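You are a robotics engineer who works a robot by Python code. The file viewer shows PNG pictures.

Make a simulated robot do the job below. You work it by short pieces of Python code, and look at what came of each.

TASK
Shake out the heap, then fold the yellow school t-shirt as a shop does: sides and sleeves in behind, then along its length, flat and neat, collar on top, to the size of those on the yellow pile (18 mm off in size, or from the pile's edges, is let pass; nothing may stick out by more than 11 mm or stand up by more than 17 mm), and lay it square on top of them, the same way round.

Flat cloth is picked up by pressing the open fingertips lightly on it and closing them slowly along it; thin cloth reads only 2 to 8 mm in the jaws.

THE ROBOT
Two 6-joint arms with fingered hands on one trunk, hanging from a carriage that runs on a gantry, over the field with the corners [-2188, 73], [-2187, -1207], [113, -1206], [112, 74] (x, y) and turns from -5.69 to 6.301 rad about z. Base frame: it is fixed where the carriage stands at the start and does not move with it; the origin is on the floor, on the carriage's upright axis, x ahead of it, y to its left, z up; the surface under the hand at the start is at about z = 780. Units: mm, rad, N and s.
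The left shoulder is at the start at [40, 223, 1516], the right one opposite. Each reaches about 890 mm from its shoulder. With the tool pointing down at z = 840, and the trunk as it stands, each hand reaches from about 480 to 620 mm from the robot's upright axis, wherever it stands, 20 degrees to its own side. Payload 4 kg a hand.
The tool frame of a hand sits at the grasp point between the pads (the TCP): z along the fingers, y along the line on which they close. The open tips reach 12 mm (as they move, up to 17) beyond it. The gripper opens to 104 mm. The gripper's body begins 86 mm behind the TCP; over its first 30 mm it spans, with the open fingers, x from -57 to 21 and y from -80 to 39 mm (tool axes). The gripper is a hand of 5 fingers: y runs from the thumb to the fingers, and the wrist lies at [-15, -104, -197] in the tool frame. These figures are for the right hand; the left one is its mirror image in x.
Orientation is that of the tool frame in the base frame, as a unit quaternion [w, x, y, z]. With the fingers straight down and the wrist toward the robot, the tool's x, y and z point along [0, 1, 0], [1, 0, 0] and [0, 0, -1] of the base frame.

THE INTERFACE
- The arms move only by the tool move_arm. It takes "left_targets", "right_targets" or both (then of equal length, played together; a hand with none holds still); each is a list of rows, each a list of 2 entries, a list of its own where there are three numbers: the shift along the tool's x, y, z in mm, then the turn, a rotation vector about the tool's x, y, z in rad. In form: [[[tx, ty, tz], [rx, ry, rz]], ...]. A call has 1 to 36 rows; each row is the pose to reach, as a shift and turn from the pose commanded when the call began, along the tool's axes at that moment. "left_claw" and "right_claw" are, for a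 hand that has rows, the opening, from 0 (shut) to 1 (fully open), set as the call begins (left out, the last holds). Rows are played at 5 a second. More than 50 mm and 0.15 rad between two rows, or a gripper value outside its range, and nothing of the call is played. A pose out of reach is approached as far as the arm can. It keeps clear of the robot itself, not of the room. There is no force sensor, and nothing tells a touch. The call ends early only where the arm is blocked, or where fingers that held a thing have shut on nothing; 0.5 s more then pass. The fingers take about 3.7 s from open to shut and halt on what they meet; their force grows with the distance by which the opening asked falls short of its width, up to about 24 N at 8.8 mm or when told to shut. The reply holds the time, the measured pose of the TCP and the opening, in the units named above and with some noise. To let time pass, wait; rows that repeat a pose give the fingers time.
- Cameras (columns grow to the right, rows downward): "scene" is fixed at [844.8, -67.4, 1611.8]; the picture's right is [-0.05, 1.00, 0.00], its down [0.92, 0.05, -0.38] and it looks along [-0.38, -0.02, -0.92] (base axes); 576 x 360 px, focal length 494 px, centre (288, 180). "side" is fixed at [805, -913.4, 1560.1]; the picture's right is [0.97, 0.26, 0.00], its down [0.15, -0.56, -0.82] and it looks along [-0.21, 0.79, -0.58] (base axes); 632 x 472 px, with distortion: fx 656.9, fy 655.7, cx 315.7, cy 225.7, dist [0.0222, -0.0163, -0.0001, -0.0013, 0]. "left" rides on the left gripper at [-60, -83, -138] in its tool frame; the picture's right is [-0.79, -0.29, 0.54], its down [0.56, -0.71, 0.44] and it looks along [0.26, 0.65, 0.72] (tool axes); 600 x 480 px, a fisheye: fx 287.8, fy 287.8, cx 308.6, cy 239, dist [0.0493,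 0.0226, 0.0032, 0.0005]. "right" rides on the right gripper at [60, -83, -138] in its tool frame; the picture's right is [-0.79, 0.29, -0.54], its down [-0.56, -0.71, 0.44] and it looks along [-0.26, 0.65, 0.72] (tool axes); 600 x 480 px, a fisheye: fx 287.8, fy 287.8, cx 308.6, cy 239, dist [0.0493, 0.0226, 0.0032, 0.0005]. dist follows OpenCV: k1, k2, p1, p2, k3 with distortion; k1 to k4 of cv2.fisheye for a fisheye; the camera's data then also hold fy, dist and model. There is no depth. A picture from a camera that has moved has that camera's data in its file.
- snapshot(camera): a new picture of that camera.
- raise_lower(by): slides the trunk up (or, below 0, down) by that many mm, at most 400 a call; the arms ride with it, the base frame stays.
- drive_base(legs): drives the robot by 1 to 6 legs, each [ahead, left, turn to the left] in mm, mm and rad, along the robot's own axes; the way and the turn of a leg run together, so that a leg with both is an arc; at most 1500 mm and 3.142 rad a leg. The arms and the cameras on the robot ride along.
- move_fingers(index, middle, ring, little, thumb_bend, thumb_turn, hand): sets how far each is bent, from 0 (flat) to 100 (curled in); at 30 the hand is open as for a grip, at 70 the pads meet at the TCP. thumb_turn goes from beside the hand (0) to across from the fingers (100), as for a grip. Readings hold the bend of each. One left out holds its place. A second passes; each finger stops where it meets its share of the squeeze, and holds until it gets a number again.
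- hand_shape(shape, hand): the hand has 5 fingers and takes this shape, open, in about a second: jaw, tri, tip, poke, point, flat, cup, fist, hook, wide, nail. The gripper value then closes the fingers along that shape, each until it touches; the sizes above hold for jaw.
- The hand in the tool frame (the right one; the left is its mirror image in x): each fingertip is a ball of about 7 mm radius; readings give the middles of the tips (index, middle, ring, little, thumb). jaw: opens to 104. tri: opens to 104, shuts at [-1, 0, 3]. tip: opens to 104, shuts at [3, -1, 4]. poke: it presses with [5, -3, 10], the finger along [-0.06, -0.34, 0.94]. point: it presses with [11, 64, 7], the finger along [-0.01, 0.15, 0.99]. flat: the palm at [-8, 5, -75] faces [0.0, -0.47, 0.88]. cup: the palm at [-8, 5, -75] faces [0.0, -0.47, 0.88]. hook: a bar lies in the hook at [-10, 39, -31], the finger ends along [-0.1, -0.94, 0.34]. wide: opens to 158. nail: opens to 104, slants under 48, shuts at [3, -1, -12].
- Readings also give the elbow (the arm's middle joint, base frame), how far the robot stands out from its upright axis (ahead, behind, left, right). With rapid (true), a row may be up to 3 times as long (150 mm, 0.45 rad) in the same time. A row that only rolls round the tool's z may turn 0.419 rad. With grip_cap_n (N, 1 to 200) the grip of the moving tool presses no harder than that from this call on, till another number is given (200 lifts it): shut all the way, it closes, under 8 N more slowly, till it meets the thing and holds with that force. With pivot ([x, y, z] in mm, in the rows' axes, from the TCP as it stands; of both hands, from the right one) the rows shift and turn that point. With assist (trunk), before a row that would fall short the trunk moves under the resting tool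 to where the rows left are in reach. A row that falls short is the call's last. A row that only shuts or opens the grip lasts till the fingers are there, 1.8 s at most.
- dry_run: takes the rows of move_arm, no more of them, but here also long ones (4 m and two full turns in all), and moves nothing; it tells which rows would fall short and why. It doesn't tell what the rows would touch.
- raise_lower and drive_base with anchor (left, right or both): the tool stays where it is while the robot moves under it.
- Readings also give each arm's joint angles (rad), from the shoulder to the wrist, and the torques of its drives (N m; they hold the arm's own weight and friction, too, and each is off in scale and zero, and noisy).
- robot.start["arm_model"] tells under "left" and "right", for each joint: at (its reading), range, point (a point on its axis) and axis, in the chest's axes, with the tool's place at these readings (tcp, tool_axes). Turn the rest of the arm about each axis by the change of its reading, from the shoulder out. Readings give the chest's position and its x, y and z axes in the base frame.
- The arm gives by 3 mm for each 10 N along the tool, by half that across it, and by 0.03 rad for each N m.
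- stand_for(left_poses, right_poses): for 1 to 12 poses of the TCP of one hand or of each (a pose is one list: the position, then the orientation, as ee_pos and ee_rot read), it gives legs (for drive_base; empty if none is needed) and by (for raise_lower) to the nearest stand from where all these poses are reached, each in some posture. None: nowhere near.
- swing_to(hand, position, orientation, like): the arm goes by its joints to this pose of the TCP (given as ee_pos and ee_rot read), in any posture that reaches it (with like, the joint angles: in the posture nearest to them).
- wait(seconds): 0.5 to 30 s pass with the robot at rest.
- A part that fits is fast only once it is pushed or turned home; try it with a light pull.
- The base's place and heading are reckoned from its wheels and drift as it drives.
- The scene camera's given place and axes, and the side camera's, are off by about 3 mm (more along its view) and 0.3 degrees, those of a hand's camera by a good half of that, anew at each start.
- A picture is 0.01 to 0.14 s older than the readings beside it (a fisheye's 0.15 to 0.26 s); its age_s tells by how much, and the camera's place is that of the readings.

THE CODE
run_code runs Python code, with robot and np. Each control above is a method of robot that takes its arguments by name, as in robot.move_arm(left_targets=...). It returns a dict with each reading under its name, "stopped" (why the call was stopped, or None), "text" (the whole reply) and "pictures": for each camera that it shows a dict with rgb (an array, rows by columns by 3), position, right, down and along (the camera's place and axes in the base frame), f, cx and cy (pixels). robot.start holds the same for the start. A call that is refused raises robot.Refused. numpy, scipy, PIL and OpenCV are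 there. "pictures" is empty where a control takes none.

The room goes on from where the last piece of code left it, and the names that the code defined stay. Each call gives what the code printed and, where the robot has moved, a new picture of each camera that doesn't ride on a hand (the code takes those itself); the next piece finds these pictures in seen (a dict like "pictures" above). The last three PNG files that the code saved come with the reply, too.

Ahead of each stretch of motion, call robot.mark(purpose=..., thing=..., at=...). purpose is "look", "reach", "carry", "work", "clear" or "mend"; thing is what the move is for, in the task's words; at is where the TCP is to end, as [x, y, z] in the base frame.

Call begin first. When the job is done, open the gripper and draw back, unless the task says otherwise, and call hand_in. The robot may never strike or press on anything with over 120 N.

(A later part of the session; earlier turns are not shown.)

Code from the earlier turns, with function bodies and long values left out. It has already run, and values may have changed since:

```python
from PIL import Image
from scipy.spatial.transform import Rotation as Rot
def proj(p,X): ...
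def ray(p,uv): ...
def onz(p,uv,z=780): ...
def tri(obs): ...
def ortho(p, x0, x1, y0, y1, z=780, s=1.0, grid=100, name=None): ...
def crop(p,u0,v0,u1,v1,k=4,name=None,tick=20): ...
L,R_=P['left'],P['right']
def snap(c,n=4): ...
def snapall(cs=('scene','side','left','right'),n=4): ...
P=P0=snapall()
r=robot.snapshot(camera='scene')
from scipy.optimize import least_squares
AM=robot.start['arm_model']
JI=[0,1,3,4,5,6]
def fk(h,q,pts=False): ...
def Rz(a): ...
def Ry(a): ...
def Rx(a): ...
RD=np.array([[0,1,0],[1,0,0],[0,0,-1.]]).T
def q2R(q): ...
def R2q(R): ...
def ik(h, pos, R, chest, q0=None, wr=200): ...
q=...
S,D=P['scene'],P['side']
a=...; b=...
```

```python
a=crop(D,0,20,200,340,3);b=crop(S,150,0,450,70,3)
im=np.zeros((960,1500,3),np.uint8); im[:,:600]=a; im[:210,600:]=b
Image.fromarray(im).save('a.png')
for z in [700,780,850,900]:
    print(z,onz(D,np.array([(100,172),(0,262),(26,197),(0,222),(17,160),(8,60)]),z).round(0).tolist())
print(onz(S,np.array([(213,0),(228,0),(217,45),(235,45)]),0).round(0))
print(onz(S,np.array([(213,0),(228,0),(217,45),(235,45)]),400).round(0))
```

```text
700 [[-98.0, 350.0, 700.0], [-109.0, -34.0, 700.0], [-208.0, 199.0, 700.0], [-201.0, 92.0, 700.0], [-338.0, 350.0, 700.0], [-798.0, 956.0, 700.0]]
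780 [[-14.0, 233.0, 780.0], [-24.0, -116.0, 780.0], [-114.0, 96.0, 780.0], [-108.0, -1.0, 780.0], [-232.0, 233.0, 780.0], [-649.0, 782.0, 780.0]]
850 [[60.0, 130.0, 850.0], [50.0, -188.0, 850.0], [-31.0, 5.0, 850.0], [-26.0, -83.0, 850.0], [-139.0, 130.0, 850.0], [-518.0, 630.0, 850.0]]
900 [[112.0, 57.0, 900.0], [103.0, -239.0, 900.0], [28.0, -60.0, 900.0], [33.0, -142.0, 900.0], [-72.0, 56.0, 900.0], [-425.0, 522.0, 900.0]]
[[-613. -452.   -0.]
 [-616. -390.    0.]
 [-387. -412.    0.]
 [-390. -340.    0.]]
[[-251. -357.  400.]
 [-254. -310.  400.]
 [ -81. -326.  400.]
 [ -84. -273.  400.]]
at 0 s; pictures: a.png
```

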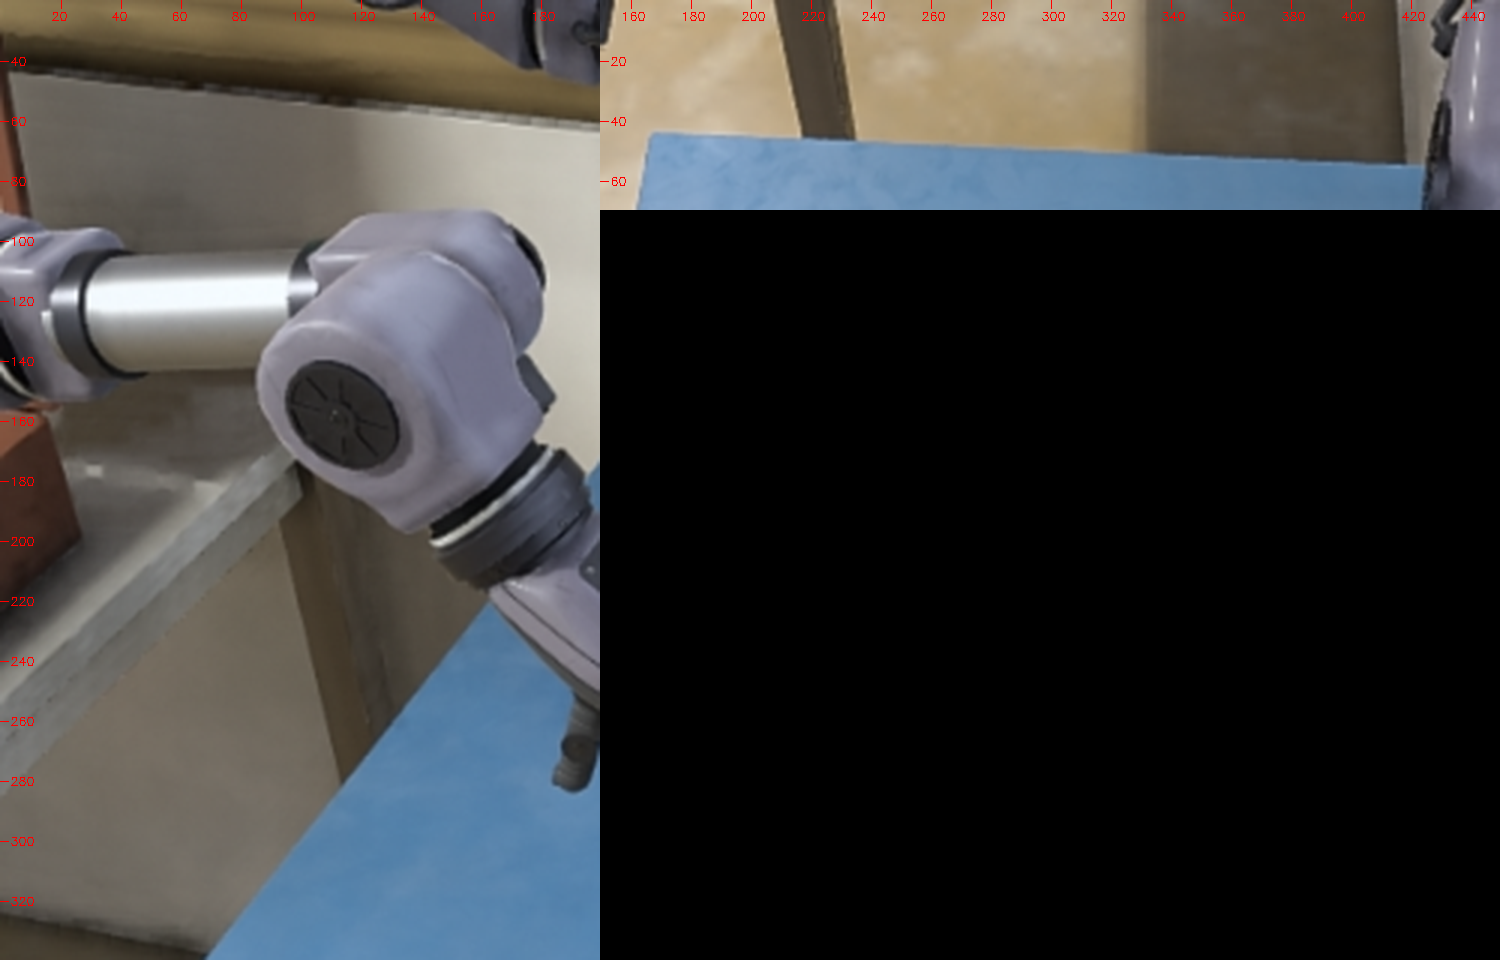

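```python
def curve_tri(pa,uvs,pb,poly):
    poly=np.array(poly,float); t=np.linspace(0,len(poly)-1,200)
    c=np.stack([np.interp(t,np.arange(len(poly)),poly[:,i]) for i in (0,1)],-1)
    for uv in uvs:
        best=min((tri([(pa,uv),(pb,x)]) for x in c),key=lambda z:z[1][0])
        print(uv,best)
print('seam edge'); curve_tri(S,[(234.5,308),(247,294),(259,279),(268,268)],P['left'],[(537,96),(538,110),(544,128),(550,152),(556,172)])
print('top flap edge'); curve_tri(S,[(205,320),(219,300),(241,278),(260,260)],D,[(417.5,355),(400,329),(385,314),(366,295),(356,287)])
print('hem of flap', tri([(S,(220,301)),(D,(396,321))]))
print('corner2 wall', tri([(S,(190,342)),(D,(430,338))]), tri([(S,(201,336)),(D,(423,328))]), tri([(S,(227,332)),(D,(416,325))]))
print('ridge',tri([(S,(262,245)),(D,(350,285))]))

class St: pass
st=St()
def sync(r,hands=('left','right')):
    st.r=r
    for h in hands:
        st.cmd[h]=(np.array(r[h+'_ee_pos'],float),q2R(r[h+'_ee_rot']))
st.cmd={}; sync(robot.start)
def chest(r=None):
    r=r or st.r; c=r['chest position']; ax=np.array(r['chest axes'])
    return (c[0],c[1],c[2],float(np.arctan2(ax[0][1],ax[0][0])))
def show(r):
    print('t',r['time_s'],'stopped',r['stopped'],'chest',np.round(chest(r),3))
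    for h in ['left','right']:
        p=np.array(r[h+'_ee_pos']);R=q2R(r[h+'_ee_rot']);c=st.cmd[h]
        print(' ',h,p,'err',(p-c[0]).round(1),'rot err %.3f'%Rot.from_matrix(c[1].T@R).magnitude(),'w',r[h+'_grip_width'],'q',np.array(r[h+'_joint angles']).round(2),'elb',r[h+'_elbow'])
def rows_for(h,poses):
    p0,R0=st.cmd[h]
    return [[(R0.T@(np.array(p,float)-p0)).tolist(),Rot.from_matrix(R0.T@R).as_rotvec().tolist()] for p,R in poses]
def play(left=None,right=None,lc=None,rc=None,quiet=False,**kw):
    n=len(left if left is not None else right); r=None
    nch=int(np.ceil(n/36)); cuts=np.linspace(0,n,nch+1).round().astype(int)
    for a,b in zip(cuts[:-1],cuts[1:]):
        k=dict(kw)
        if left is not None:
            k['left_targets']=rows_for('left',left[a:b])
            if lc is not None:k['left_claw']=float(lc)
        if right is not None:
            k['right_targets']=rows_for('right',right[a:b])
            if rc is not None:k['right_claw']=float(rc)
        r=robot.move_arm(**k); st.r=r
        if left is not None: st.cmd['left']=(np.array(left[b-1][0],float),left[b-1][1])
        if right is not None: st.cmd['right']=(np.array(right[b-1][0],float),right[b-1][1])
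        bad=r['stopped'] or any(np.linalg.norm(np.array(r[h+'_ee_pos'])-st.cmd[h][0])>12 for h in ['left','right'])
        if bad:
            print('!!',r['text'][:600]); show(r); sync(r); return r
    if not quiet: show(r)
    return r
from scipy.interpolate import PchipInterpolator
from scipy.spatial.transform import RotationSpline, Slerp
def dense(h,wps,N=400,start=None):
    W=[start or st.cmd[h]]+[(np.array(p,float),R) for p,R in wps]
    t=np.arange(len(W)); tt=np.linspace(0,len(W)-1,N)
    ps=np.array([w[0] for w in W])
    pp=PchipInterpolator(t,ps)(tt) if len(W)>2 else ps[0]+tt[:,None]*(ps[1]-ps[0])
    RR=Slerp(t,Rot.from_matrix(np.array([w[1] for w in W])))(tt)
    return pp,RR
def plan(left=None,right=None,step=40,rot=0.13,ease=True,nmin=1,starts={}):
    Ds={h:dense(h,w,start=starts.get(h)) for h,w in (('left',left),('right',right)) if w is not None}
    c=0
    for pp,RR in Ds.values():
        c=np.maximum(c,np.maximum(np.linalg.norm(np.diff(pp,axis=0),axis=1)/step,(RR[:-1].inv()*RR[1:]).magnitude()/rot))
    s=np.r_[0,np.cumsum(c+1e-9)]; tot=s[-1]
    if ease and tot>2:
        n=max(nmin,int(np.ceil(tot+1.0))); w=np.ones(n);w[0]=w[-1]=0.5
    else:
        n=max(nmin,int(np.ceil(tot))); w=np.ones(n)
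    u=np.cumsum(w)/w.sum()*tot; idx=np.interp(u,s,np.arange(len(s)))
    out={}
    for h,(pp,RR) in Ds.items():
        ar=np.arange(len(pp)); sl=Slerp(ar,RR)
        out[h]=[(np.array([np.interp(i,ar,pp[:,k]) for k in range(3)]),sl(min(i,ar[-1])).as_matrix()) for i in idx]
    return out
def check(pl,ch=None,verbose=False):
    ch=ch or chest()
    ok=True
    for h,poses in pl.items():
        q=np.array(st.r[h+'_joint angles']); res=[]
        for p,R in poses:
            s=ik(h,p,R,ch,q); s['dq']=np.abs(s['q']-q).max(); q=s['q']; res.append(s)
            if verbose: print(h,p.round(0),q.round(2),round(s['ep'],1),round(s['er'],3))
        e=max(s['ep'] for s in res); ok&=e<2
        print(h,'n',len(poses),'max err %.1f %.3f'%(e,max(s['er'] for s in res)),'margin %.2f'%min(s['margin'] for s in res),'max dq %.2f'%max([s['dq'] for s in res[1:]]+[0]),'elbow ymax %.0f zmin %.0f'%(max(s['elbow'][1] for s in res),min(s['elbow'][2] for s in res)),'wrist ymax %.0f zmin %.0f'%(max(s['wrist'][1] for s in res),min(s['wrist'][2] for s in res)),'end q',q.round(2))
    return ok
def dry(pl):
    r=robot.dry_run(**{h+'_targets':rows_for(h,p[:36]) for h,p in pl.items()}); print(r['text']); return r
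def TR(yaw=0,pitch=0,roll=0):
    # degrees. yaw about base z; pitch>0 swings the fingertips forward (away from the wrist); roll about the closing line
    return Rz(np.radians(yaw))@Ry(-np.radians(pitch))@Rx(np.radians(roll))@RD
# yaw range for both hands over the table
for ch in [(105,-70,1250,0),(105,0,1200,0)]:
  for h in ['left','right']:
    for pos in [(743,-140,850),(400,200,790),(400,-200,790),(800,200,790),(800,-200,790),(560,0,790)]:
        okk=[]
        for sg in (1,-1):
            q=None
            for yw in range(0,sg*181,sg*15):
                s=ik(h,pos,TR(yw),ch,q);q=s['q']
                if s['ep']<2 and s['er']<0.02: okk.append(yw)
        print(ch,h,pos,(min(okk),max(okk),len(set(okk))) if okk else None)
```

```text
seam edge
(234.5, 308) (array([ 735.6, -159. ,  797.5]), [0.0, 0.0])
(247, 294) (array([ 713.1, -140.4,  802. ]), [0.0, 0.0])
(259, 279) (array([ 687.4, -122.9,  799.5]), [0.0, 0.0])
(268, 268) (array([ 671.6, -108.4,  812.3]), [0.4, 0.4])
top flap edge
(205, 320) (array([ 761.6, -196.4,  844.9]), [0.1, 0.1])
(219, 300) (array([ 733.6, -176.1,  860.7]), [0.1, 0.1])
(241, 278) (array([ 699.7, -145.9,  863.6]), [0.0, 0.0])
(260, 260) (array([ 670.6, -119.1,  863.2]), [0.0, 0.0])
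hem of flap (array([ 735.9, -174.1,  863.5]), [0.5, 0.5])
corner2 wall (array([ 793.5, -209.1,  874.9]), [2.6, 2.6]) (array([ 783. , -194. ,  877.5]), [4.4, 4.4]) (array([ 771.9, -161. ,  849.6]), [5.7, 5.7])
ridge (array([ 650.5, -117.3,  870.5]), [1.7, 1.7])
(105, -70, 1250, 0) left (743, -140, 850) (-75, -75, 1)
(105, -70, 1250, 0) left (400, 200, 790) (-105, 120, 13)
(105, -70, 1250, 0) left (400, -200, 790) None
(105, -70, 1250, 0) left (800, 200, 790) (-45, 60, 8)
(105, -70, 1250, 0) left (800, -200, 790) None
(105, -70, 1250, 0) left (560, 0, 790) (-105, -60, 4)
(105, -70, 1250, 0) right (743, -140, 850) (15, 90, 6)
(105, -70, 1250, 0) right (400, 200, 790) None
(105, -70, 1250, 0) right (400, -200, 790) (45, 90, 4)
(105, -70, 1250, 0) right (800, 200, 790) None
(105, -70, 1250, 0) right (800, -200, 790) (-45, 45, 7)
(105, -70, 1250, 0) right (560, 0, 790) None
(105, 0, 1200, 0) left (743, -140, 850) None
(105, 0, 1200, 0) left (400, 200, 790) (-90, -15, 5)
(105, 0, 1200, 0) left (400, -200, 790) None
(105, 0, 1200, 0) left (800, 200, 790) (-60, 60, 9)
(105, 0, 1200, 0) left (800, -200, 790) None
(105, 0, 1200, 0) left (560, 0, 790) None
(105, 0, 1200, 0) right (743, -140, 850) (-105, 105, 12)
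(105, 0, 1200, 0) right (400, 200, 790) None
(105, 0, 1200, 0) right (400, -200, 790) (15, 90, 5)
(105, 0, 1200, 0) right (800, 200, 790) None
(105, 0, 1200, 0) right (800, -200, 790) (-60, 60, 9)
(105, 0, 1200, 0) right (560, 0, 790) None
at 0 s; pictures: none, as the robot has not moved
```

```python
def rod(a,th):
    K=np.array([[0,-a[2],a[1]],[a[2],0,-a[0]],[-a[1],a[0],0]])
    return np.eye(3)+np.sin(th)[:,None,None]*K+(1-np.cos(th))[:,None,None]*(K@K)
MD={}
for h in AM:
    m=AM[h]; ax=np.array(m['axis'])[JI]; ax/=np.linalg.norm(ax,axis=1)[:,None]
    MD[h]=dict(ax=ax,pt=np.array(m['point'])[JI],at=np.array(m['at'])[JI],lo=np.array(m['range'])[JI,0],hi=np.array(m['range'])[JI,1],tcp=np.array(m['tcp']),A=Rot.from_matrix(np.array(m['tool_axes']).T).as_matrix())
def bfk(h,Q):
    m=MD[h];n=len(Q);Rm=np.tile(np.eye(3),(n,1,1));t=np.zeros((n,3));ps=[];axs=[]
    for i in range(6):
        p=m['pt'][i];ps.append(Rm@p+t);axs.append(Rm@m['ax'][i])
        Ri=rod(m['ax'][i],Q[:,i]-m['at'][i]); t=np.einsum('nij,nj->ni',Rm,p-Ri@p)+t;Rm=Rm@Ri
    return Rm@m['tcp']+t,Rm@m['A'],np.stack(ps,1),np.stack(axs,1)
def bik(h,Pc,Rc,Q0=None,it=60,mg=0.02):
    m=MD[h];n=len(Pc);Q=np.tile(m['at'],(n,1)) if Q0 is None else np.array(np.broadcast_to(Q0,(n,6)),float)
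    for k in range(it):
        T,A,ps,axs=bfk(h,Q)
        e=np.c_[Pc-T,200*Rot.from_matrix(Rc@A.transpose(0,2,1)).as_rotvec()]
        J=np.concatenate([np.cross(axs,T[:,None]-ps),200*axs],2).transpose(0,2,1)
        lam=(30 if k<it//2 else 5)**2
        dq=np.linalg.solve(J.transpose(0,2,1)@J+lam*np.eye(6),np.einsum('nij,ni->nj',J,e)[...,None])[...,0]
        dq*=np.minimum(1,0.25/(np.abs(dq).max(1)+1e-9))[:,None]
        Q=np.clip(Q+dq,m['lo']+mg,m['hi']-mg)
    T,A,ps,axs=bfk(h,Q)
    e=np.c_[Pc-T,200*Rot.from_matrix(Rc@A.transpose(0,2,1)).as_rotvec()]
    return Q,np.linalg.norm(e,axis=1),ps
xs=np.arange(150,900,50);ys=np.arange(300,-601,-50)
X,Y=np.meshgrid(xs,ys)
for dz in [-550,-450,-350]:
    blocks=[]
    for yw,pt in [(0,0),(45,0),(90,0),(-45,0),(0,30)]:
        Pc=np.c_[X.ravel(),Y.ravel(),np.full(X.size,dz)].astype(float)
        Q,e,_=bik('right',Pc,np.tile(TR(yw,pt),(len(Pc),1,1)))
        c=np.where(e<2,np.where(Q[:,4]<-0.25,'#','s'),'.').reshape(X.shape)
        blocks.append([('yaw%d p%d'%(yw,pt)).ljust(len(xs))]+[''.join(r) for r in c])
    print('right hand dz',dz,'x 150..850')
    for i,l in enumerate(zip(*blocks)):
        if i==0 or ys[i-1]<=200: print(('%5d'%ys[i-1] if i else '     '),'  '.join(l))
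```

```text
right hand dz -550 x 150..850
      yaw0 p0          yaw45 p0         yaw90 p0         yaw-45 p0        yaw0 p30       
  200 ...............  ...............  ...............  ...............  ...............
  150 ...............  ...............  ...............  ...............  ...............
  100 ...............  ...............  ...............  ...............  ...............
   50 ...............  ...............  ........#......  ...............  ..........#....
    0 ...............  .........#.....  .......##......  ...............  .......sss#....
  -50 ..........#....  .......####....  ....#####......  ...............  #......ssss#...
 -100 ........###....  ....#######....  #########......  ...............  #s.....sssss...
 -150 ......#####....  ###########....  #########......  ........###....  ..ss.ssssss....
 -200 ############...  ###########....  #########......  ......#####....  ..ssssssss.....
 -250 ############...  ###########....  #########......  ..#########....  sssssssssss....
 -300 ###########....  ##########.....  #########......  ###########....  ss...sssssss...
 -350 ###########....  ##########.....  ########.......  ###########....  sss..sssssss...
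 -400 s##########....  .#########.....  ########.......  ###########....  ssss..sssss#...
 -450 .s#########....  .s#######......  #######........  ###########....  ssss.ssss##....
 -500 ..s#######.....  s#######.......  ######.........  ##########.....  sssssssss#.....
 -550 ..s######......  s######........  #####..........  .#########.....  sssss.s###.....
 -600 ..s######......  s#####.........  ####...........  .########......  sssss.###......
right hand dz -450 x 150..850
      yaw0 p0          yaw45 p0         yaw90 p0         yaw-45 p0        yaw0 p30       
  200 ...............  ...............  ...............  ...............  ...............
  150 ...............  ...............  ...............  ...............  ...............
  100 ...............  ...............  ...............  ...............  ...............
   50 ...............  ...............  .........#.....  ...............  ...............
    0 ...............  ..........#....  ........##.....  ...............  ............#..
  -50 ...........#...  ........####...  ......####.....  ...............  ...........#s..
 -100 ..........##...  ......######...  .....#####.....  ...........#...  ..........##s..
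 -150 ........#####..  ..##########...  .#...#####.....  ..........##...  ........####s..
 -200 .....########..  ...#########...  .#########.....  ........####...  ..##########s..
 -250 ..###########..  ..##########...  .#########.....  .....#######...  .ss##########s.
 -300 .###########...  ..#########....  .#########.....  ############...  ....#########..
 -350 ..##########...  ...########....  ..#######......  ############...  ..##s########..
 -400 ...#########...  ....#######....  ..#######......  .###########...  ...##s#######..
 -450 ....########...  ....######.....  ...#####.......  ..##########...  ...##ss######..
 -500 .....######....  ....######.....  ...#####.......  ...########....  .......s####...
 -550 .....######....  ....#####......  ..#####........  ....#######....  .....sss####...
 -600 .....#####.....  ....####.......  ..####.........  ....######.....  ....ss.s###....
right hand dz -350 x 150..850
      yaw0 p0          yaw45 p0         yaw90 p0         yaw-45 p0        yaw0 p30       
  200 ...............  ...............  ...............  ...............  ...............
  150 ...............  ...............  ...............  ...............  ...............
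  100 ...............  ...............  ...............  ...............  ...............
   50 ...............  ...............  ...............  ...............  ...............
    0 ...............  ...........#...  .........##....  ...............  .............#.
  -50 ............#..  .........###...  ........###....  ...............  .............#.
 -100 ...........##..  .......#####...  .........##....  ...............  ............##.
 -150 .........####..  ....########...  .........##....  ...........#...  ..........####.
 -200 ......#######..  .....#######...  ...#.....##....  .........####..  .......#######.
 -250 .....########..  .....#######...  ...###...##....  .......######..  .....#########.
 -300 .....########..  ....########...  ...####..#.....  ...##########..  ...###########.
 -350 ....#########..  .....#######...  ....######.....  ....#########..  ....##########.
 -400 ......#######..  ......#####....  ....######.....  ....#########..  ......########.
 -450 ......######...  ......#####....  ....#####......  .....#######...  .......#######.
 -500 .......#####...  ......####.....  ....###........  .....#######...  .......s#####..
 -550 .......####....  ......####.....  ....####.......  ......######...  .......s#####..
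 -600 .......####....  .....####......  ...###.........  ......#####....  .......s####...
at 0 s; pictures: none, as the robot has not moved
```

```python
xs=np.arange(150,900,50);ys=np.arange(250,-451,-50)
X,Y=np.meshgrid(xs,ys)
seeds={'#':[0.5,-0.1,1.0,0,-0.9,0],'F':[0.5,-0.1,1.0,2.4,0.9,-2.4],'G':[0.5,-0.1,1.0,-2.4,0.9,2.4],'H':[0.5,-0.1,1.0,2.4,0.9,2.4],'I':[0.5,-0.1,1.0,-2.4,0.9,-2.4]}
for dz in [-550,-430,-200]:
    blocks=[]
    for yw,pt in [(0,0),(45,0),(90,0),(135,0),(-45,0),(-90,0),(0,35),(45,35),(90,35)]:
        Pc=np.c_[X.ravel(),Y.ravel(),np.full(X.size,dz)].astype(float)
        c=np.full(X.size,'.')
        for k,sd in seeds.items():
            Q,e,_=bik('right',Pc,np.tile(TR(yw,pt),(len(Pc),1,1)),sd,it=50)
            c=np.where((e<2)&(c=='.'),np.where(np.abs(Q[:,3])<1.57,'#',np.where(Q[:,3]>0,'F','G')),c)
        c=c.reshape(X.shape)
        blocks.append([('yaw%d p%d'%(yw,pt)).ljust(len(xs))]+[''.join(r) for r in c])
    print('right hand dz',dz,'x 150..850')
    for i,l in enumerate(zip(*blocks)):
        print(('%5d'%ys[i-1] if i else '     '),' '.join(l))
```

```text
right hand dz -550 x 150..850
      yaw0 p0         yaw45 p0        yaw90 p0        yaw135 p0       yaw-45 p0       yaw-90 p0       yaw0 p35        yaw45 p35       yaw90 p35      
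  250 ............... ............... ............... ............... ............... ............... ............... ............... ...............
  200 ............... ............... ............... ............... ............... ............... ............... ............... ....GG.........
  150 ............... ............... .......G....... ............... ............... ............... ............... .........F..... .GGGGG#........
  100 ............... .........G..... ......GG....... ............... ............... ............... ............... ......GG##..... GGGG####.......
   50 .........F..... .........G..... ...GGGGG#...... ......G........ ............... ............... .........G..... ..GGGGG####.... ########.......
    0 .........FF.... ..G....GG#..... GGGGGGG##...... .....G#........ ............... ............... .......GFGG.... ###########.... ########.......
  -50 ..........#.... GGGGGGG####.... GGGG#####...... ..GGG###....... .........F..... ............... .FF....FFFF#... ###########.... ########.......
 -100 ........###.... GGGG#######.... #########...... GGGGGG##....... .......FFFF.... .......FF...... ..FF...GFFFF... F##########.... ########.......
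 -150 ......#####.... ###########.... #########...... GGGGGG##....... ....FFFF###.... ......FF#...... ...####GG..F... FFF########.... FFF#####.......
 -200 ############... ###########.... #########...... GGGGGGG#....... FFFFFF#####.... ..FFFF###F..... ...####........ FFFFFF####F.... FFFFFF#........
 -250 ############... ###########.... #########...... GGGGGGG#....... FF#########.... FFFF######..... .########..#... FFFFFFFFFF..... FFFFFF#........
 -300 ###########.... ##########..... #########...... #GGGGGG#....... ###########.... ##########..... ####FF######... FFFFFFFFFF..... FFFFFF.........
 -350 ###########.... ##########..... ########....... ##GGGG#........ ###########.... ##########..... ####FF#####F... #FFFFFFFF...... FFFFF#.........
 -400 ###########.... ##########..... FF######....... ###GGG#........ ###########.... ##########..... #####F#####.... ##FFFFFF....... FFFF#..........
 -450 .##########.... #FF######...... FFF####........ ####G#......... ###########.... #########F..... ##########F.... ##FFFFF........ FFF............
right hand dz -430 x 150..850
      yaw0 p0         yaw45 p0        yaw90 p0        yaw135 p0       yaw-45 p0       yaw-90 p0       yaw0 p35        yaw45 p35       yaw90 p35      
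  250 ............... ............... ............... ............... ............... ............... ............... ............... ...............
  200 ............... ............... ............... ............... ............... ............... ............... ............... .......G.......
  150 ............... ............... ........G...... ............... ............... ............... ............... ..........G#... .....GGG#......
  100 ............... ............... .......GGG..... .......G....... ............... ............... ............... .......GGGG#... ..GGGG###......
   50 ...........F... ............... .....GGGG#..... .......G....... ............... ............... ............F.. .....GGGGG##... GGGG######.....
    0 ...........F... ..........##... ..GGGGGG##..... .......G#...... ............... ............... ..........FGG.. GGGGGGG#####... ##########.....
  -50 ...........#... GGGGGGGGG###... GGGGGG####..... ........#...... ..........FF... ............... ...........#GF. #############.. ##########.....
 -100 ..........###.. .GGGGGG#####... GGGGGG####..... ........G...... .........FF#... .........F..... ..........##GF. #############.. ##########.....
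 -150 ........#####.. GGG#########... GGGGGG####..... ........G...... ......FFFF##... .......FFFF.... ...G.....####.. ############... FFFFFF###......
 -200 .....########.. .GG#########... GG########..... ........G...... ....FFFF####... ......FF###.... ..###########.. .#F#########... FFFFFFFF#......
 -250 ...##########.. .GG#########... GG########..... GG......G...... ...FFF######... ...FFF#####.... ..###########.. .##FFF######... FFFFFFFF#......
 -300 ...##########.. ..##########... ..########..... ##G.....G...... .###########... ...########.... ..FF##########. ..##FFFFF###... FFFFFFFF.......
 -350 ..##########... ....#######.... ..#F######..... ###............ .###########... ###########.... ..GGG#########. ...##FFFFFF.... #FFFFFF#.......
 -400 ....########... ....F######.... ...FF####...... .FF............ .###########... ###########.... ...GGG#######.. ...##FFFFFF.... #FFFFFF........
 -450 .....#######... ....######..... ...FF####...... .#FG........... ...#########... ###########.... ....GGF######.. ...##FFFFF..... FFFFF..........
right hand dz -200 x 150..850
      yaw0 p0         yaw45 p0        yaw90 p0        yaw135 p0       yaw-45 p0       yaw-90 p0       yaw0 p35        yaw45 p35       yaw90 p35      
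  250 ............... ............... ............... ............... ............... ............... ............... ............... ...............
  200 ............... ............... ............... ............... ............... ............... ............... ............G.. .........G.....
  150 ............... ............... .........G..... ............... ............... ............... ............... ...........GG.. .......GGG#....
  100 ............... ............... ........GG..... ........G...... ............... ............... ............... .........GGGG#. .....GGG###....
   50 ...........F... ............... ........GG#.... ............... ............... ............... .............F. .......GGGGG##. ...GGGG####....
    0 ............... ...........##.. .........G#.... ............... ............... ............... .............F# .....GGGGG####. ..GGG######....
  -50 ............#.. ........GG###.. .........G#.... ............... ...........F... ............... ..............# .....GGG######. ..GG#######....
 -100 ...........##.. ........G####.. .........G#.... ............... ..........FF#.. ............... .............## .....GG#######. .###FFFF###....
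 -150 .........#####. .......GG####.. ..........G.... ............... ........FFF##.. ............... ...........#### .....GG#######. ..#FFFFFF##....
 -200 ........######. ......GGG####.. ..##......G.... ............... .........####.. ..........##... .........###### .....#########. ...#FFFFFF#....
 -250 .....GGG######. .....GGGG####.. ...#F.....G.... ............... .......######.. ..........##... .......######## ......########. ....FFFFFF.....
 -300 ....GGGG#####.. .....#######... ....FF....G.... ..F............ ........#####.. ..........##... .......######## .......F#####.. ....FFFFFF.....
 -350 ......#######.. ......######... ....FF......... ...F........... ........#####.. ..........##... .......######## .......FFF###.. ....#FFFF......
 -400 ......G######.. ......F#####... .....F......... ...F........... .....G..#####.. ..........##... ........####### .......#FFF#... ....#FFF.......
 -450 .......######.. ......#####.... .....F...#..... ...FF.......... ......GG#####.. ...G.....###... ........####### .......#FFF#... ....FF.........
at 0 s; pictures: none, as the robot has not moved
```

```python
robot.mark(purpose='reach',thing='hem corner of the yellow t-shirt',at=[790,-197,862])
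r=robot.drive_base(legs=[[113,-110,0]]); print(r['text']); sync(r); show(r)
```

```text
time_s: 1.7
left_ee_pos: [730.6, 38.5, 973.5]
left_ee_rot: [0.001, 0.708, 0.706, -0.001]
left_grip_width: 103.7
left_shape: jaw
left_bend: [30.0, 30.0, 30.0, 30.0, 30.0, 98.0]
left_fingertips: [[-11.2, 58.8, 2.6], [9.8, 59.4, 4.0], [30.8, 59.3, 0.6], [54.5, 55.3, -17.9], [-0.4, -58.6, 1.5]]
left_joint angles: [0.417, -0.23, 0.0, 1.052, -0.304, -0.841, 0.154]
left_joint torques: [18.36, -3.42, 1.03, 7.72, -1.26, 1.14, -0.03]
left_elbow: [316.0, 34.0, 1222.0]
right_ee_pos: [648.6, -426.4, 1005.9]
right_ee_rot: [0.0, 0.708, 0.706, 0.0]
right_grip_width: 103.7
right_shape: jaw
right_bend: [30.0, 30.0, 30.0, 30.0, 30.0, 98.0]
right_fingertips: [[10.2, 58.6, 3.2], [-9.6, 59.3, 4.1], [-31.7, 59.0, 0.0], [-55.5, 55.0, -18.4], [0.2, -58.8, 2.1]]
right_joint angles: [0.155, 0.119, 0.0, 1.578, 0.119, -1.087, 0.002]
right_joint torques: [11.75, 2.45, 0.12, 8.51, -1.04, 0.76, -0.18]
right_elbow: [234.0, -374.0, 1183.0]
trunk travel left (down, up): [-689.0, 111.0]
robot x, y, heading: [113.6, -109.7, -0.003]
stands out: [690.0, 90.0, 290.0, 380.0]
chest position: [112.3, -110.2, 1515.7]
chest axes: [[1.0, -0.002, 0.0001], [0.002, 1.0, -0.0001], [-0.0001, 0.0001, 1.0]]
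t 1.7 stopped None chest [ 112.3   -110.2   1515.7     -0.002]
  left [730.6  38.5 973.5] err [0. 0. 0.] rot err 0.000 w 103.7 q [ 0.42 -0.23  0.    1.05 -0.3  -0.84  0.15] elb [316.0, 34.0, 1222.0]
  right [ 648.6 -426.4 1005.9] err [0. 0. 0.] rot err 0.000 w 103.7 q [ 0.16  0.12  0.    1.58  0.12 -1.09  0.  ] elb [234.0, -374.0, 1183.0]
at 2 s; pictures: scene, side
```

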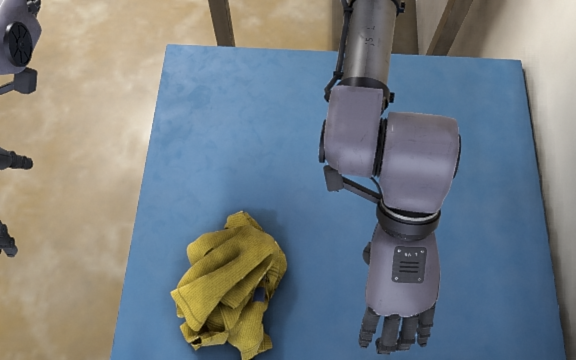

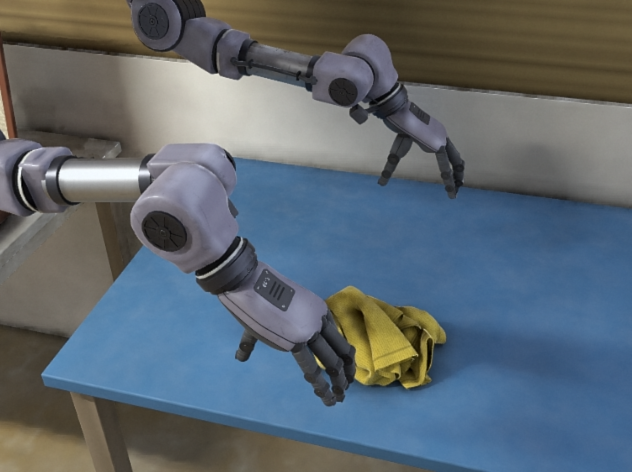

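```python
P=P1=snapall()
Image.fromarray(np.hstack([P['left']['rgb'],P['right']['rgb']])).resize((1800,720),Image.LANCZOS).save('a.png')
def cropat(p,X,rad=90,k=5,name=None):
    u,v=proj(p,X); H,W=p['rgb'].shape[:2]
    u0=int(np.clip(u-rad,0,W-2*rad));v0=int(np.clip(v-rad,0,H-2*rad))
    return crop(p,u0,v0,u0+2*rad,v0+2*rad,k,name)
Image.fromarray(np.hstack([cropat(P[c],(740,-170,840),100,4) for c in ['left','right']])).save('b.png')
def q6(h,r=None): return np.array((r or st.r)[h+'_joint angles'])[JI]
def reach(h,poses,ch=None,q0=None):
    ch=ch or chest(); C=Rz(ch[3])
    Pc=np.array([C.T@(np.array(p,float)-ch[:3]) for p,R in poses]);Rc=np.array([C.T@R for p,R in poses])
    return bik(h,Pc,Rc,q6(h) if q0 is None else q0)
for z in [1380,1330,1280]:
    ch=(112,-110,z,0)
    o=[(y,p) for y in (0,15,30) for p in (0,15,30)]
    Q,e,_=reach('right',[((790,-197,860),TR(y,p)) for y,p in o],ch)
    print(z,[(a,round(b,0),q[1].round(2),q[2].round(2),q[4].round(2)) for a,b,q in zip(o,e,Q) if b<2])
```

```text
1380 [((0, 0), np.float64(0.0), np.float64(-0.3), np.float64(0.61), np.float64(-0.71)), ((0, 15), np.float64(0.0), np.float64(-0.3), np.float64(0.77), np.float64(-0.45)), ((0, 30), np.float64(0.0), np.float64(-0.17), np.float64(0.72), np.float64(-0.14)), ((15, 0), np.float64(0.0), np.float64(-0.26), np.float64(0.66), np.float64(-0.74)), ((15, 15), np.float64(0.0), np.float64(-0.26), np.float64(0.9), np.float64(-0.53)), ((15, 30), np.float64(0.0), np.float64(-0.24), np.float64(0.99), np.float64(-0.27)), ((30, 0), np.float64(0.0), np.float64(-0.21), np.float64(0.62), np.float64(-0.8)), ((30, 15), np.float64(0.0), np.float64(-0.18), np.float64(0.91), np.float64(-0.69)), ((30, 30), np.float64(0.0), np.float64(-0.12), np.float64(1.0), np.float64(-0.53))]
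1330 [((0, 0), np.float64(0.0), np.float64(-0.32), np.float64(0.86), np.float64(-0.9)), ((0, 15), np.float64(0.0), np.float64(-0.35), np.float64(1.01), np.float64(-0.63)), ((0, 30), np.float64(0.0), np.float64(-0.31), np.float64(0.97), np.float64(-0.25)), ((15, 0), np.float64(0.0), np.float64(-0.28), np.float64(0.9), np.float64(-0.94)), ((15, 15), np.float64(0.0), np.float64(-0.29), np.float64(1.11), np.float64(-0.71)), ((15, 30), np.float64(0.0), np.float64(-0.27), np.float64(1.19), np.float64(-0.43)), ((30, 0), np.float64(0.0), np.float64(-0.23), np.float64(0.88), np.float64(-1.0)), ((30, 15), np.float64(0.0), np.float64(-0.2), np.float64(1.11), np.float64(-0.85)), ((30, 30), np.float64(0.0), np.float64(-0.15), np.float64(1.21), np.float64(-0.65))]
1280 [((0, 0), np.float64(0.0), np.float64(-0.35), np.float64(1.02), np.float64(-1.06)), ((0, 15), np.float64(0.0), np.float64(-0.38), np.float64(1.18), np.float64(-0.78)), ((0, 30), np.float64(0.0), np.float64(-0.38), np.float64(1.2), np.float64(-0.42)), ((15, 0), np.float64(0.0), np.float64(-0.3), np.float64(1.06), np.float64(-1.1)), ((15, 15), np.float64(0.0), np.float64(-0.31), np.float64(1.26), np.float64(-0.86)), ((15, 30), np.float64(0.0), np.float64(-0.3), np.float64(1.35), np.float64(-0.58)), ((30, 0), np.float64(0.0), np.float64(-0.25), np.float64(1.04), np.float64(-1.16)), ((30, 15), np.float64(0.0), np.float64(-0.22), np.float64(1.26), np.float64(-0.99)), ((30, 30), np.float64(0.0), np.float64(-0.18), np.float64(1.36), np.float64(-0.77))]
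at 2 s; pictures: a.png, b.png
```

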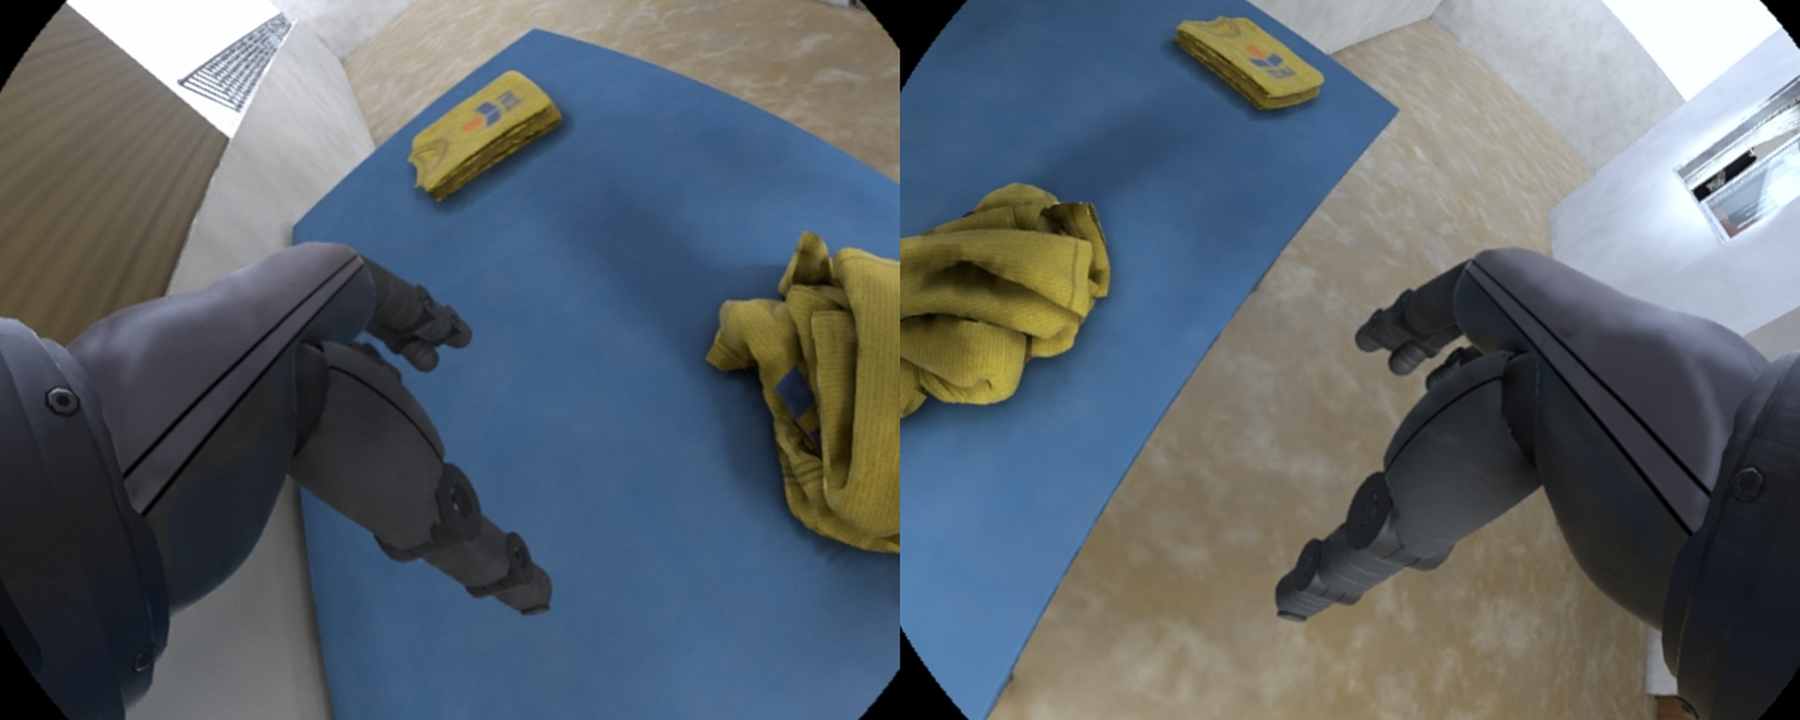

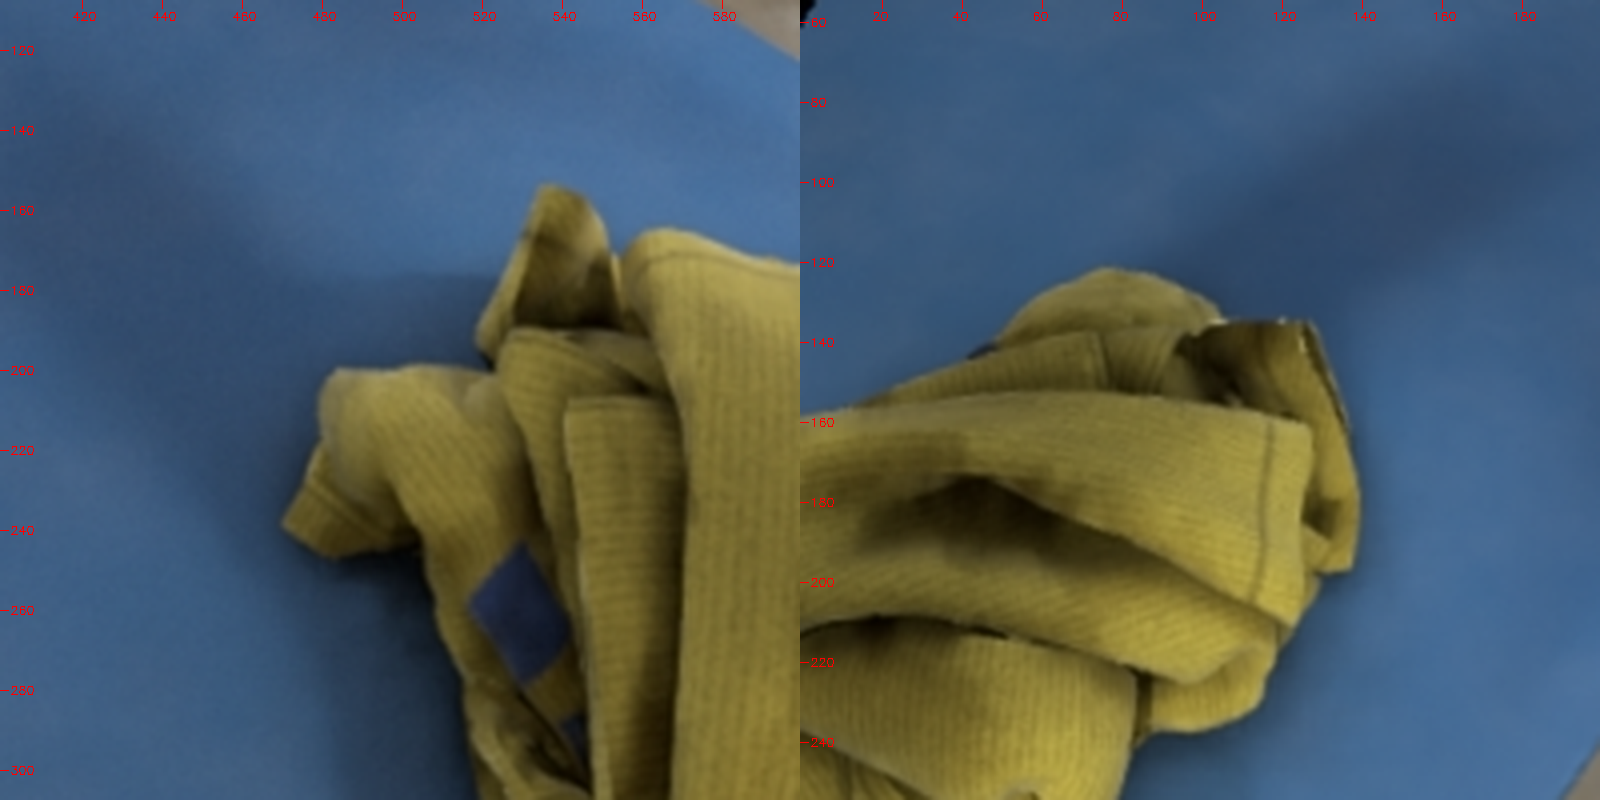

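```python
print('tip',tri([(P1['left'],(536,154)),(P1['right'],(127,135)),(P0['left'],(528,66)),(P0['right'],(234,140))]))
print('hemline on seam',tri([(P1['left'],(531,165.5)),(P0['left'],(526,74)),(P0['right'],(224,140))]))
print('seam root',tri([(P1['left'],(519,191)),(P1['right'],(98,137)),(P0['left'],(518,98)),(P0['right'],(206,141))]))
for X in [(790,-197,860),(785,-205,875)]:
    print([ (c,proj(p,X).round(0)) for c,p in [('s',P0['scene']),('d',P0['side'])]])
X=tri([(P1['left'],(536,154)),(P1['right'],(127,135)),(P0['left'],(528,66)),(P0['right'],(234,140))])[0]
print(proj(P0['scene'],X),proj(P0['side'],X))
a=crop(P0['scene'],170,310,240,360,12,tick=10);b=crop(P0['side'],385,315,455,395,10,tick=10)
im=np.zeros((800,1540,3),np.uint8);im[:600,:840]=a;im[:,840:]=b;Image.fromarray(im).save('a.png')
```

```text
tip (array([ 792.2, -191.4,  854.3]), [2.4, 1.2, 0.4, 3.0])
hemline on seam (array([ 785.3, -178.7,  851.1]), [3.4, 0.6, 4.0])
seam root (array([ 779.1, -155.2,  831.8]), [5.1, 0.7, 1.9, 2.7])
[('s', array([201., 339.])), ('d', array([429., 340.]))]
[('s', array([194., 334.])), ('d', array([426., 335.]))]
[205.039 340.955] [430.87  339.943]
at 2 s; pictures: a.png
```

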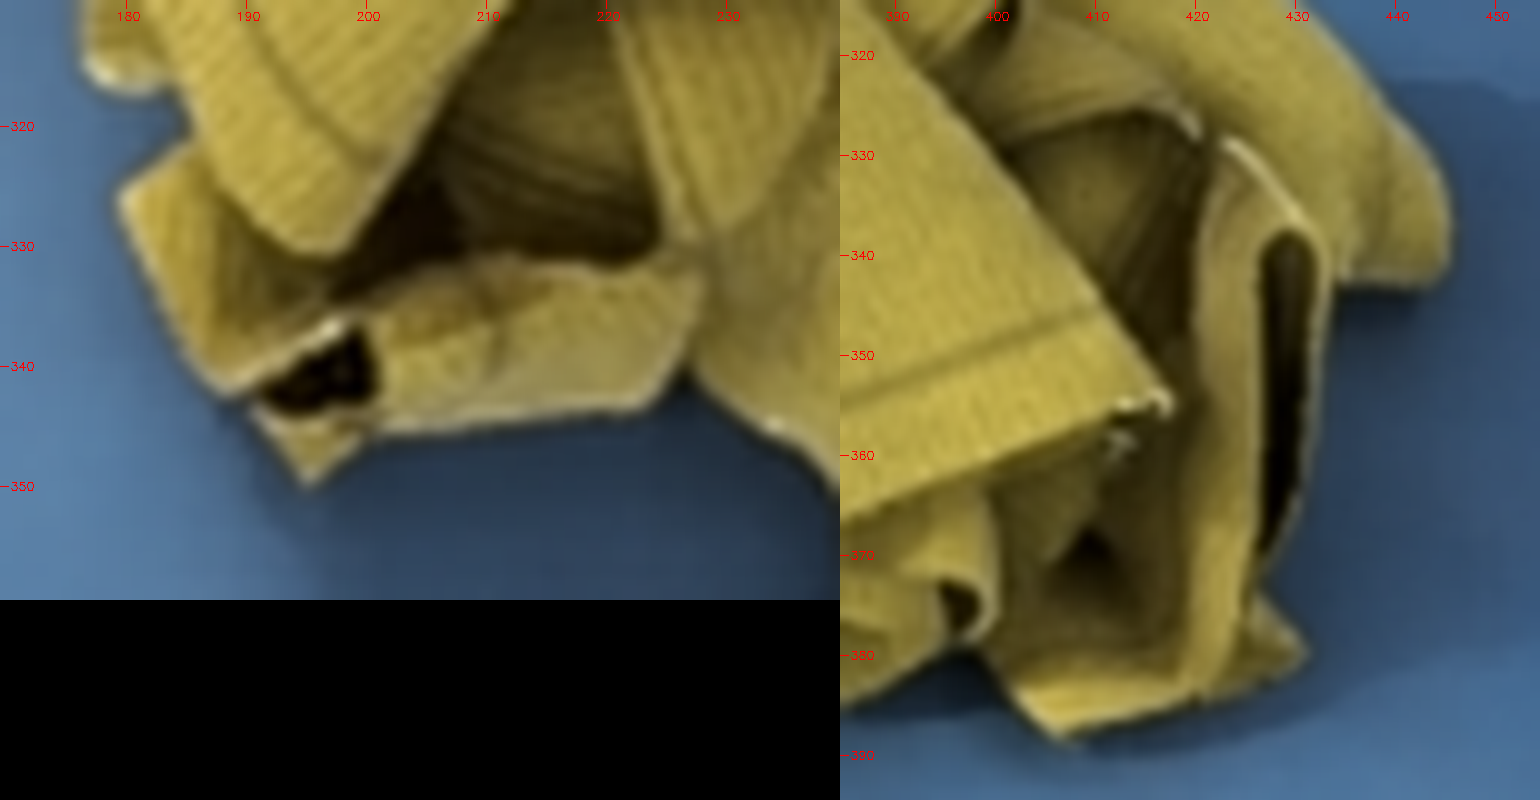

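```python
def check(pl,ch=None):
    ch=ch or chest(); ok=True
    for h,poses in pl.items():
        q=q6(h); Qs=[];es=[];pts=[]
        for p in poses:
            Q,e,ps=reach(h,[p],ch,q) if False else bik(h,(Rz(ch[3]).T@(p[0]-np.array(ch[:3])))[None],(Rz(ch[3]).T@p[1])[None],q,it=24)
            q=Q[0];Qs.append(q);es.append(e[0]);pts.append(ps[0]@Rz(ch[3]).T+np.array(ch[:3]))
        Qs=np.array(Qs);pts=np.array(pts);m=MD[h]; ok&=max(es)<2
        dq=np.abs(np.diff(np.vstack([q6(h),Qs]),axis=0)).max(1)
        print(h,'n',len(poses),'maxerr %.1f'%max(es),[i for i,e in enumerate(es) if e>2] or '','margin %.2f'%np.minimum(Qs-m['lo'],m['hi']-Qs).min(),'min|q5| %.2f'%np.abs(Qs[:,4]).min(),'dq first %.2f max %.2f'%(dq[0],dq[1:].max() if len(dq)>1 else 0),'elb ymax %.0f zmin %.0f'%(pts[:,2,1].max(),pts[:,2,2].min()),'wr ymax %.0f zmin %.0f'%(pts[:,4,1].max(),pts[:,4,2].min()),'end',q.round(2))
    return ok
def lift(by,**k):
    r=robot.raise_lower(by=by,**k); sync(r); show(r); return r
def drive(legs,**k):
    r=robot.drive_base(legs=legs,**k); sync(r); show(r); return r
def shape(s,h):
    r=robot.hand_shape(shape=s,hand=h); st.r=r; print(h,s,r[h+'_bend'],r[h+'_fingertips'],r[h+'_grip_width']); return r
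pl=plan(right=[((740,-240,965+185),TR(15,8))],left=[((720,70,1000+185),TR(-30,20))])
if check(pl):
    robot.mark(purpose='reach',thing='corner of the yellow t-shirt in the heap',at=[740,-240,965])
    play(**pl,rc=0.5,lc=0.6); lift(-185)
    print(st.r['right_fingertips'],st.r['left_fingertips'])
    P=P2=snapall()
    Image.fromarray(np.hstack([cropat(P[c],(720,-170,840),140,3) for c in ['left','right']])).save('b.png')
```

```text
left n 8 maxerr 0.0  margin 0.17 min|q5| 0.88 dq first 0.09 max 0.16 elb ymax 110 zmin 1201 wr ymax 166 zmin 1183 end [ 0.35 -0.01  1.84  0.44 -1.29 -0.44]
right n 8 maxerr 0.0  margin 0.11 min|q5| 1.11 dq first 0.03 max 0.06 elb ymax -234 zmin 1183 wr ymax -288 zmin 1212 end [ 0.45 -0.29  1.58 -0.1  -1.26 -0.25]
!! time_s: 2.3
left_ee_pos: [730.4, 39.4, 981.5]
left_ee_rot: [0.006, 0.714, 0.7, 0.004]
left_grip_width: 85.9
left_shape: jaw
left_bend: [38.0, 38.0, 38.0, 39.0, 39.0, 98.0]
left_fingertips: [[-9.9, 46.2, 6.2], [10.7, 48.2, 4.0], [30.2, 47.8, 0.0], [52.9, 47.0, -14.6], [0.3, -48.9, 2.6]]
left_joint angles: [0.403, -0.23, 0.0, 1.103, -0.279, -0.859, 0.112]
left_joint torques: [18.73, -3.1, 1.06, 8.08, -1.1, 1.02, -0.07]
left_elbow: [312.0, 34.0, 1219.0]
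left hand out of reach, approached as far as the arm can: row 1 (row 1: the arm would meet the robot's body; short by 7.0 mm and 0.017 rad)
right
t 2.3 stopped None chest [ 112.6   -110.5   1515.7     -0.002]
  left [730.4  39.4 981.5] err [  10.4  -30.6 -203.5] rot err 0.603 w 85.9 q [ 0.4  -0.23  0.    1.1  -0.28 -0.86  0.11] elb [312.0, 34.0, 1219.0]
  right [ 655.1 -413.8 1016.2] err [ -84.9 -173.8 -133.8] rot err 0.278 w 86.6 q [ 0.17  0.09  0.    1.6   0.1  -1.11 -0.02] elb [240.0, -365.0, 1183.0]
t 5.1 stopped None chest [ 112.8   -110.5   1331.2     -0.002]
  left [730.6  39.2 797.8] err [0. 0. 0.] rot err 0.000 w 61.9 q [ 0.4  -0.23  0.    1.1  -0.28 -0.86  0.11] elb [312.0, 33.0, 1035.0]
  right [ 655.4 -413.2  831.4] err [0. 0. 0.] rot err 0.000 w 50.9 q [ 0.17  0.09  0.    1.59  0.1  -1.11 -0.02] elb [240.0, -364.0, 999.0]
[[8.8, 33.2, 3.5], [-10.0, 32.9, 4.0], [-28.3, 33.2, 0.0], [-50.3, 34.5, -12.6], [0.4, -33.7, 2.9]] [[-8.8, 38.2, 4.8], [10.1, 37.7, 3.5], [29.3, 38.9, -0.1], [50.7, 38.7, -12.0], [0.2, -38.5, 3.0]]
at 5 s; pictures: scene, side, b.png
```

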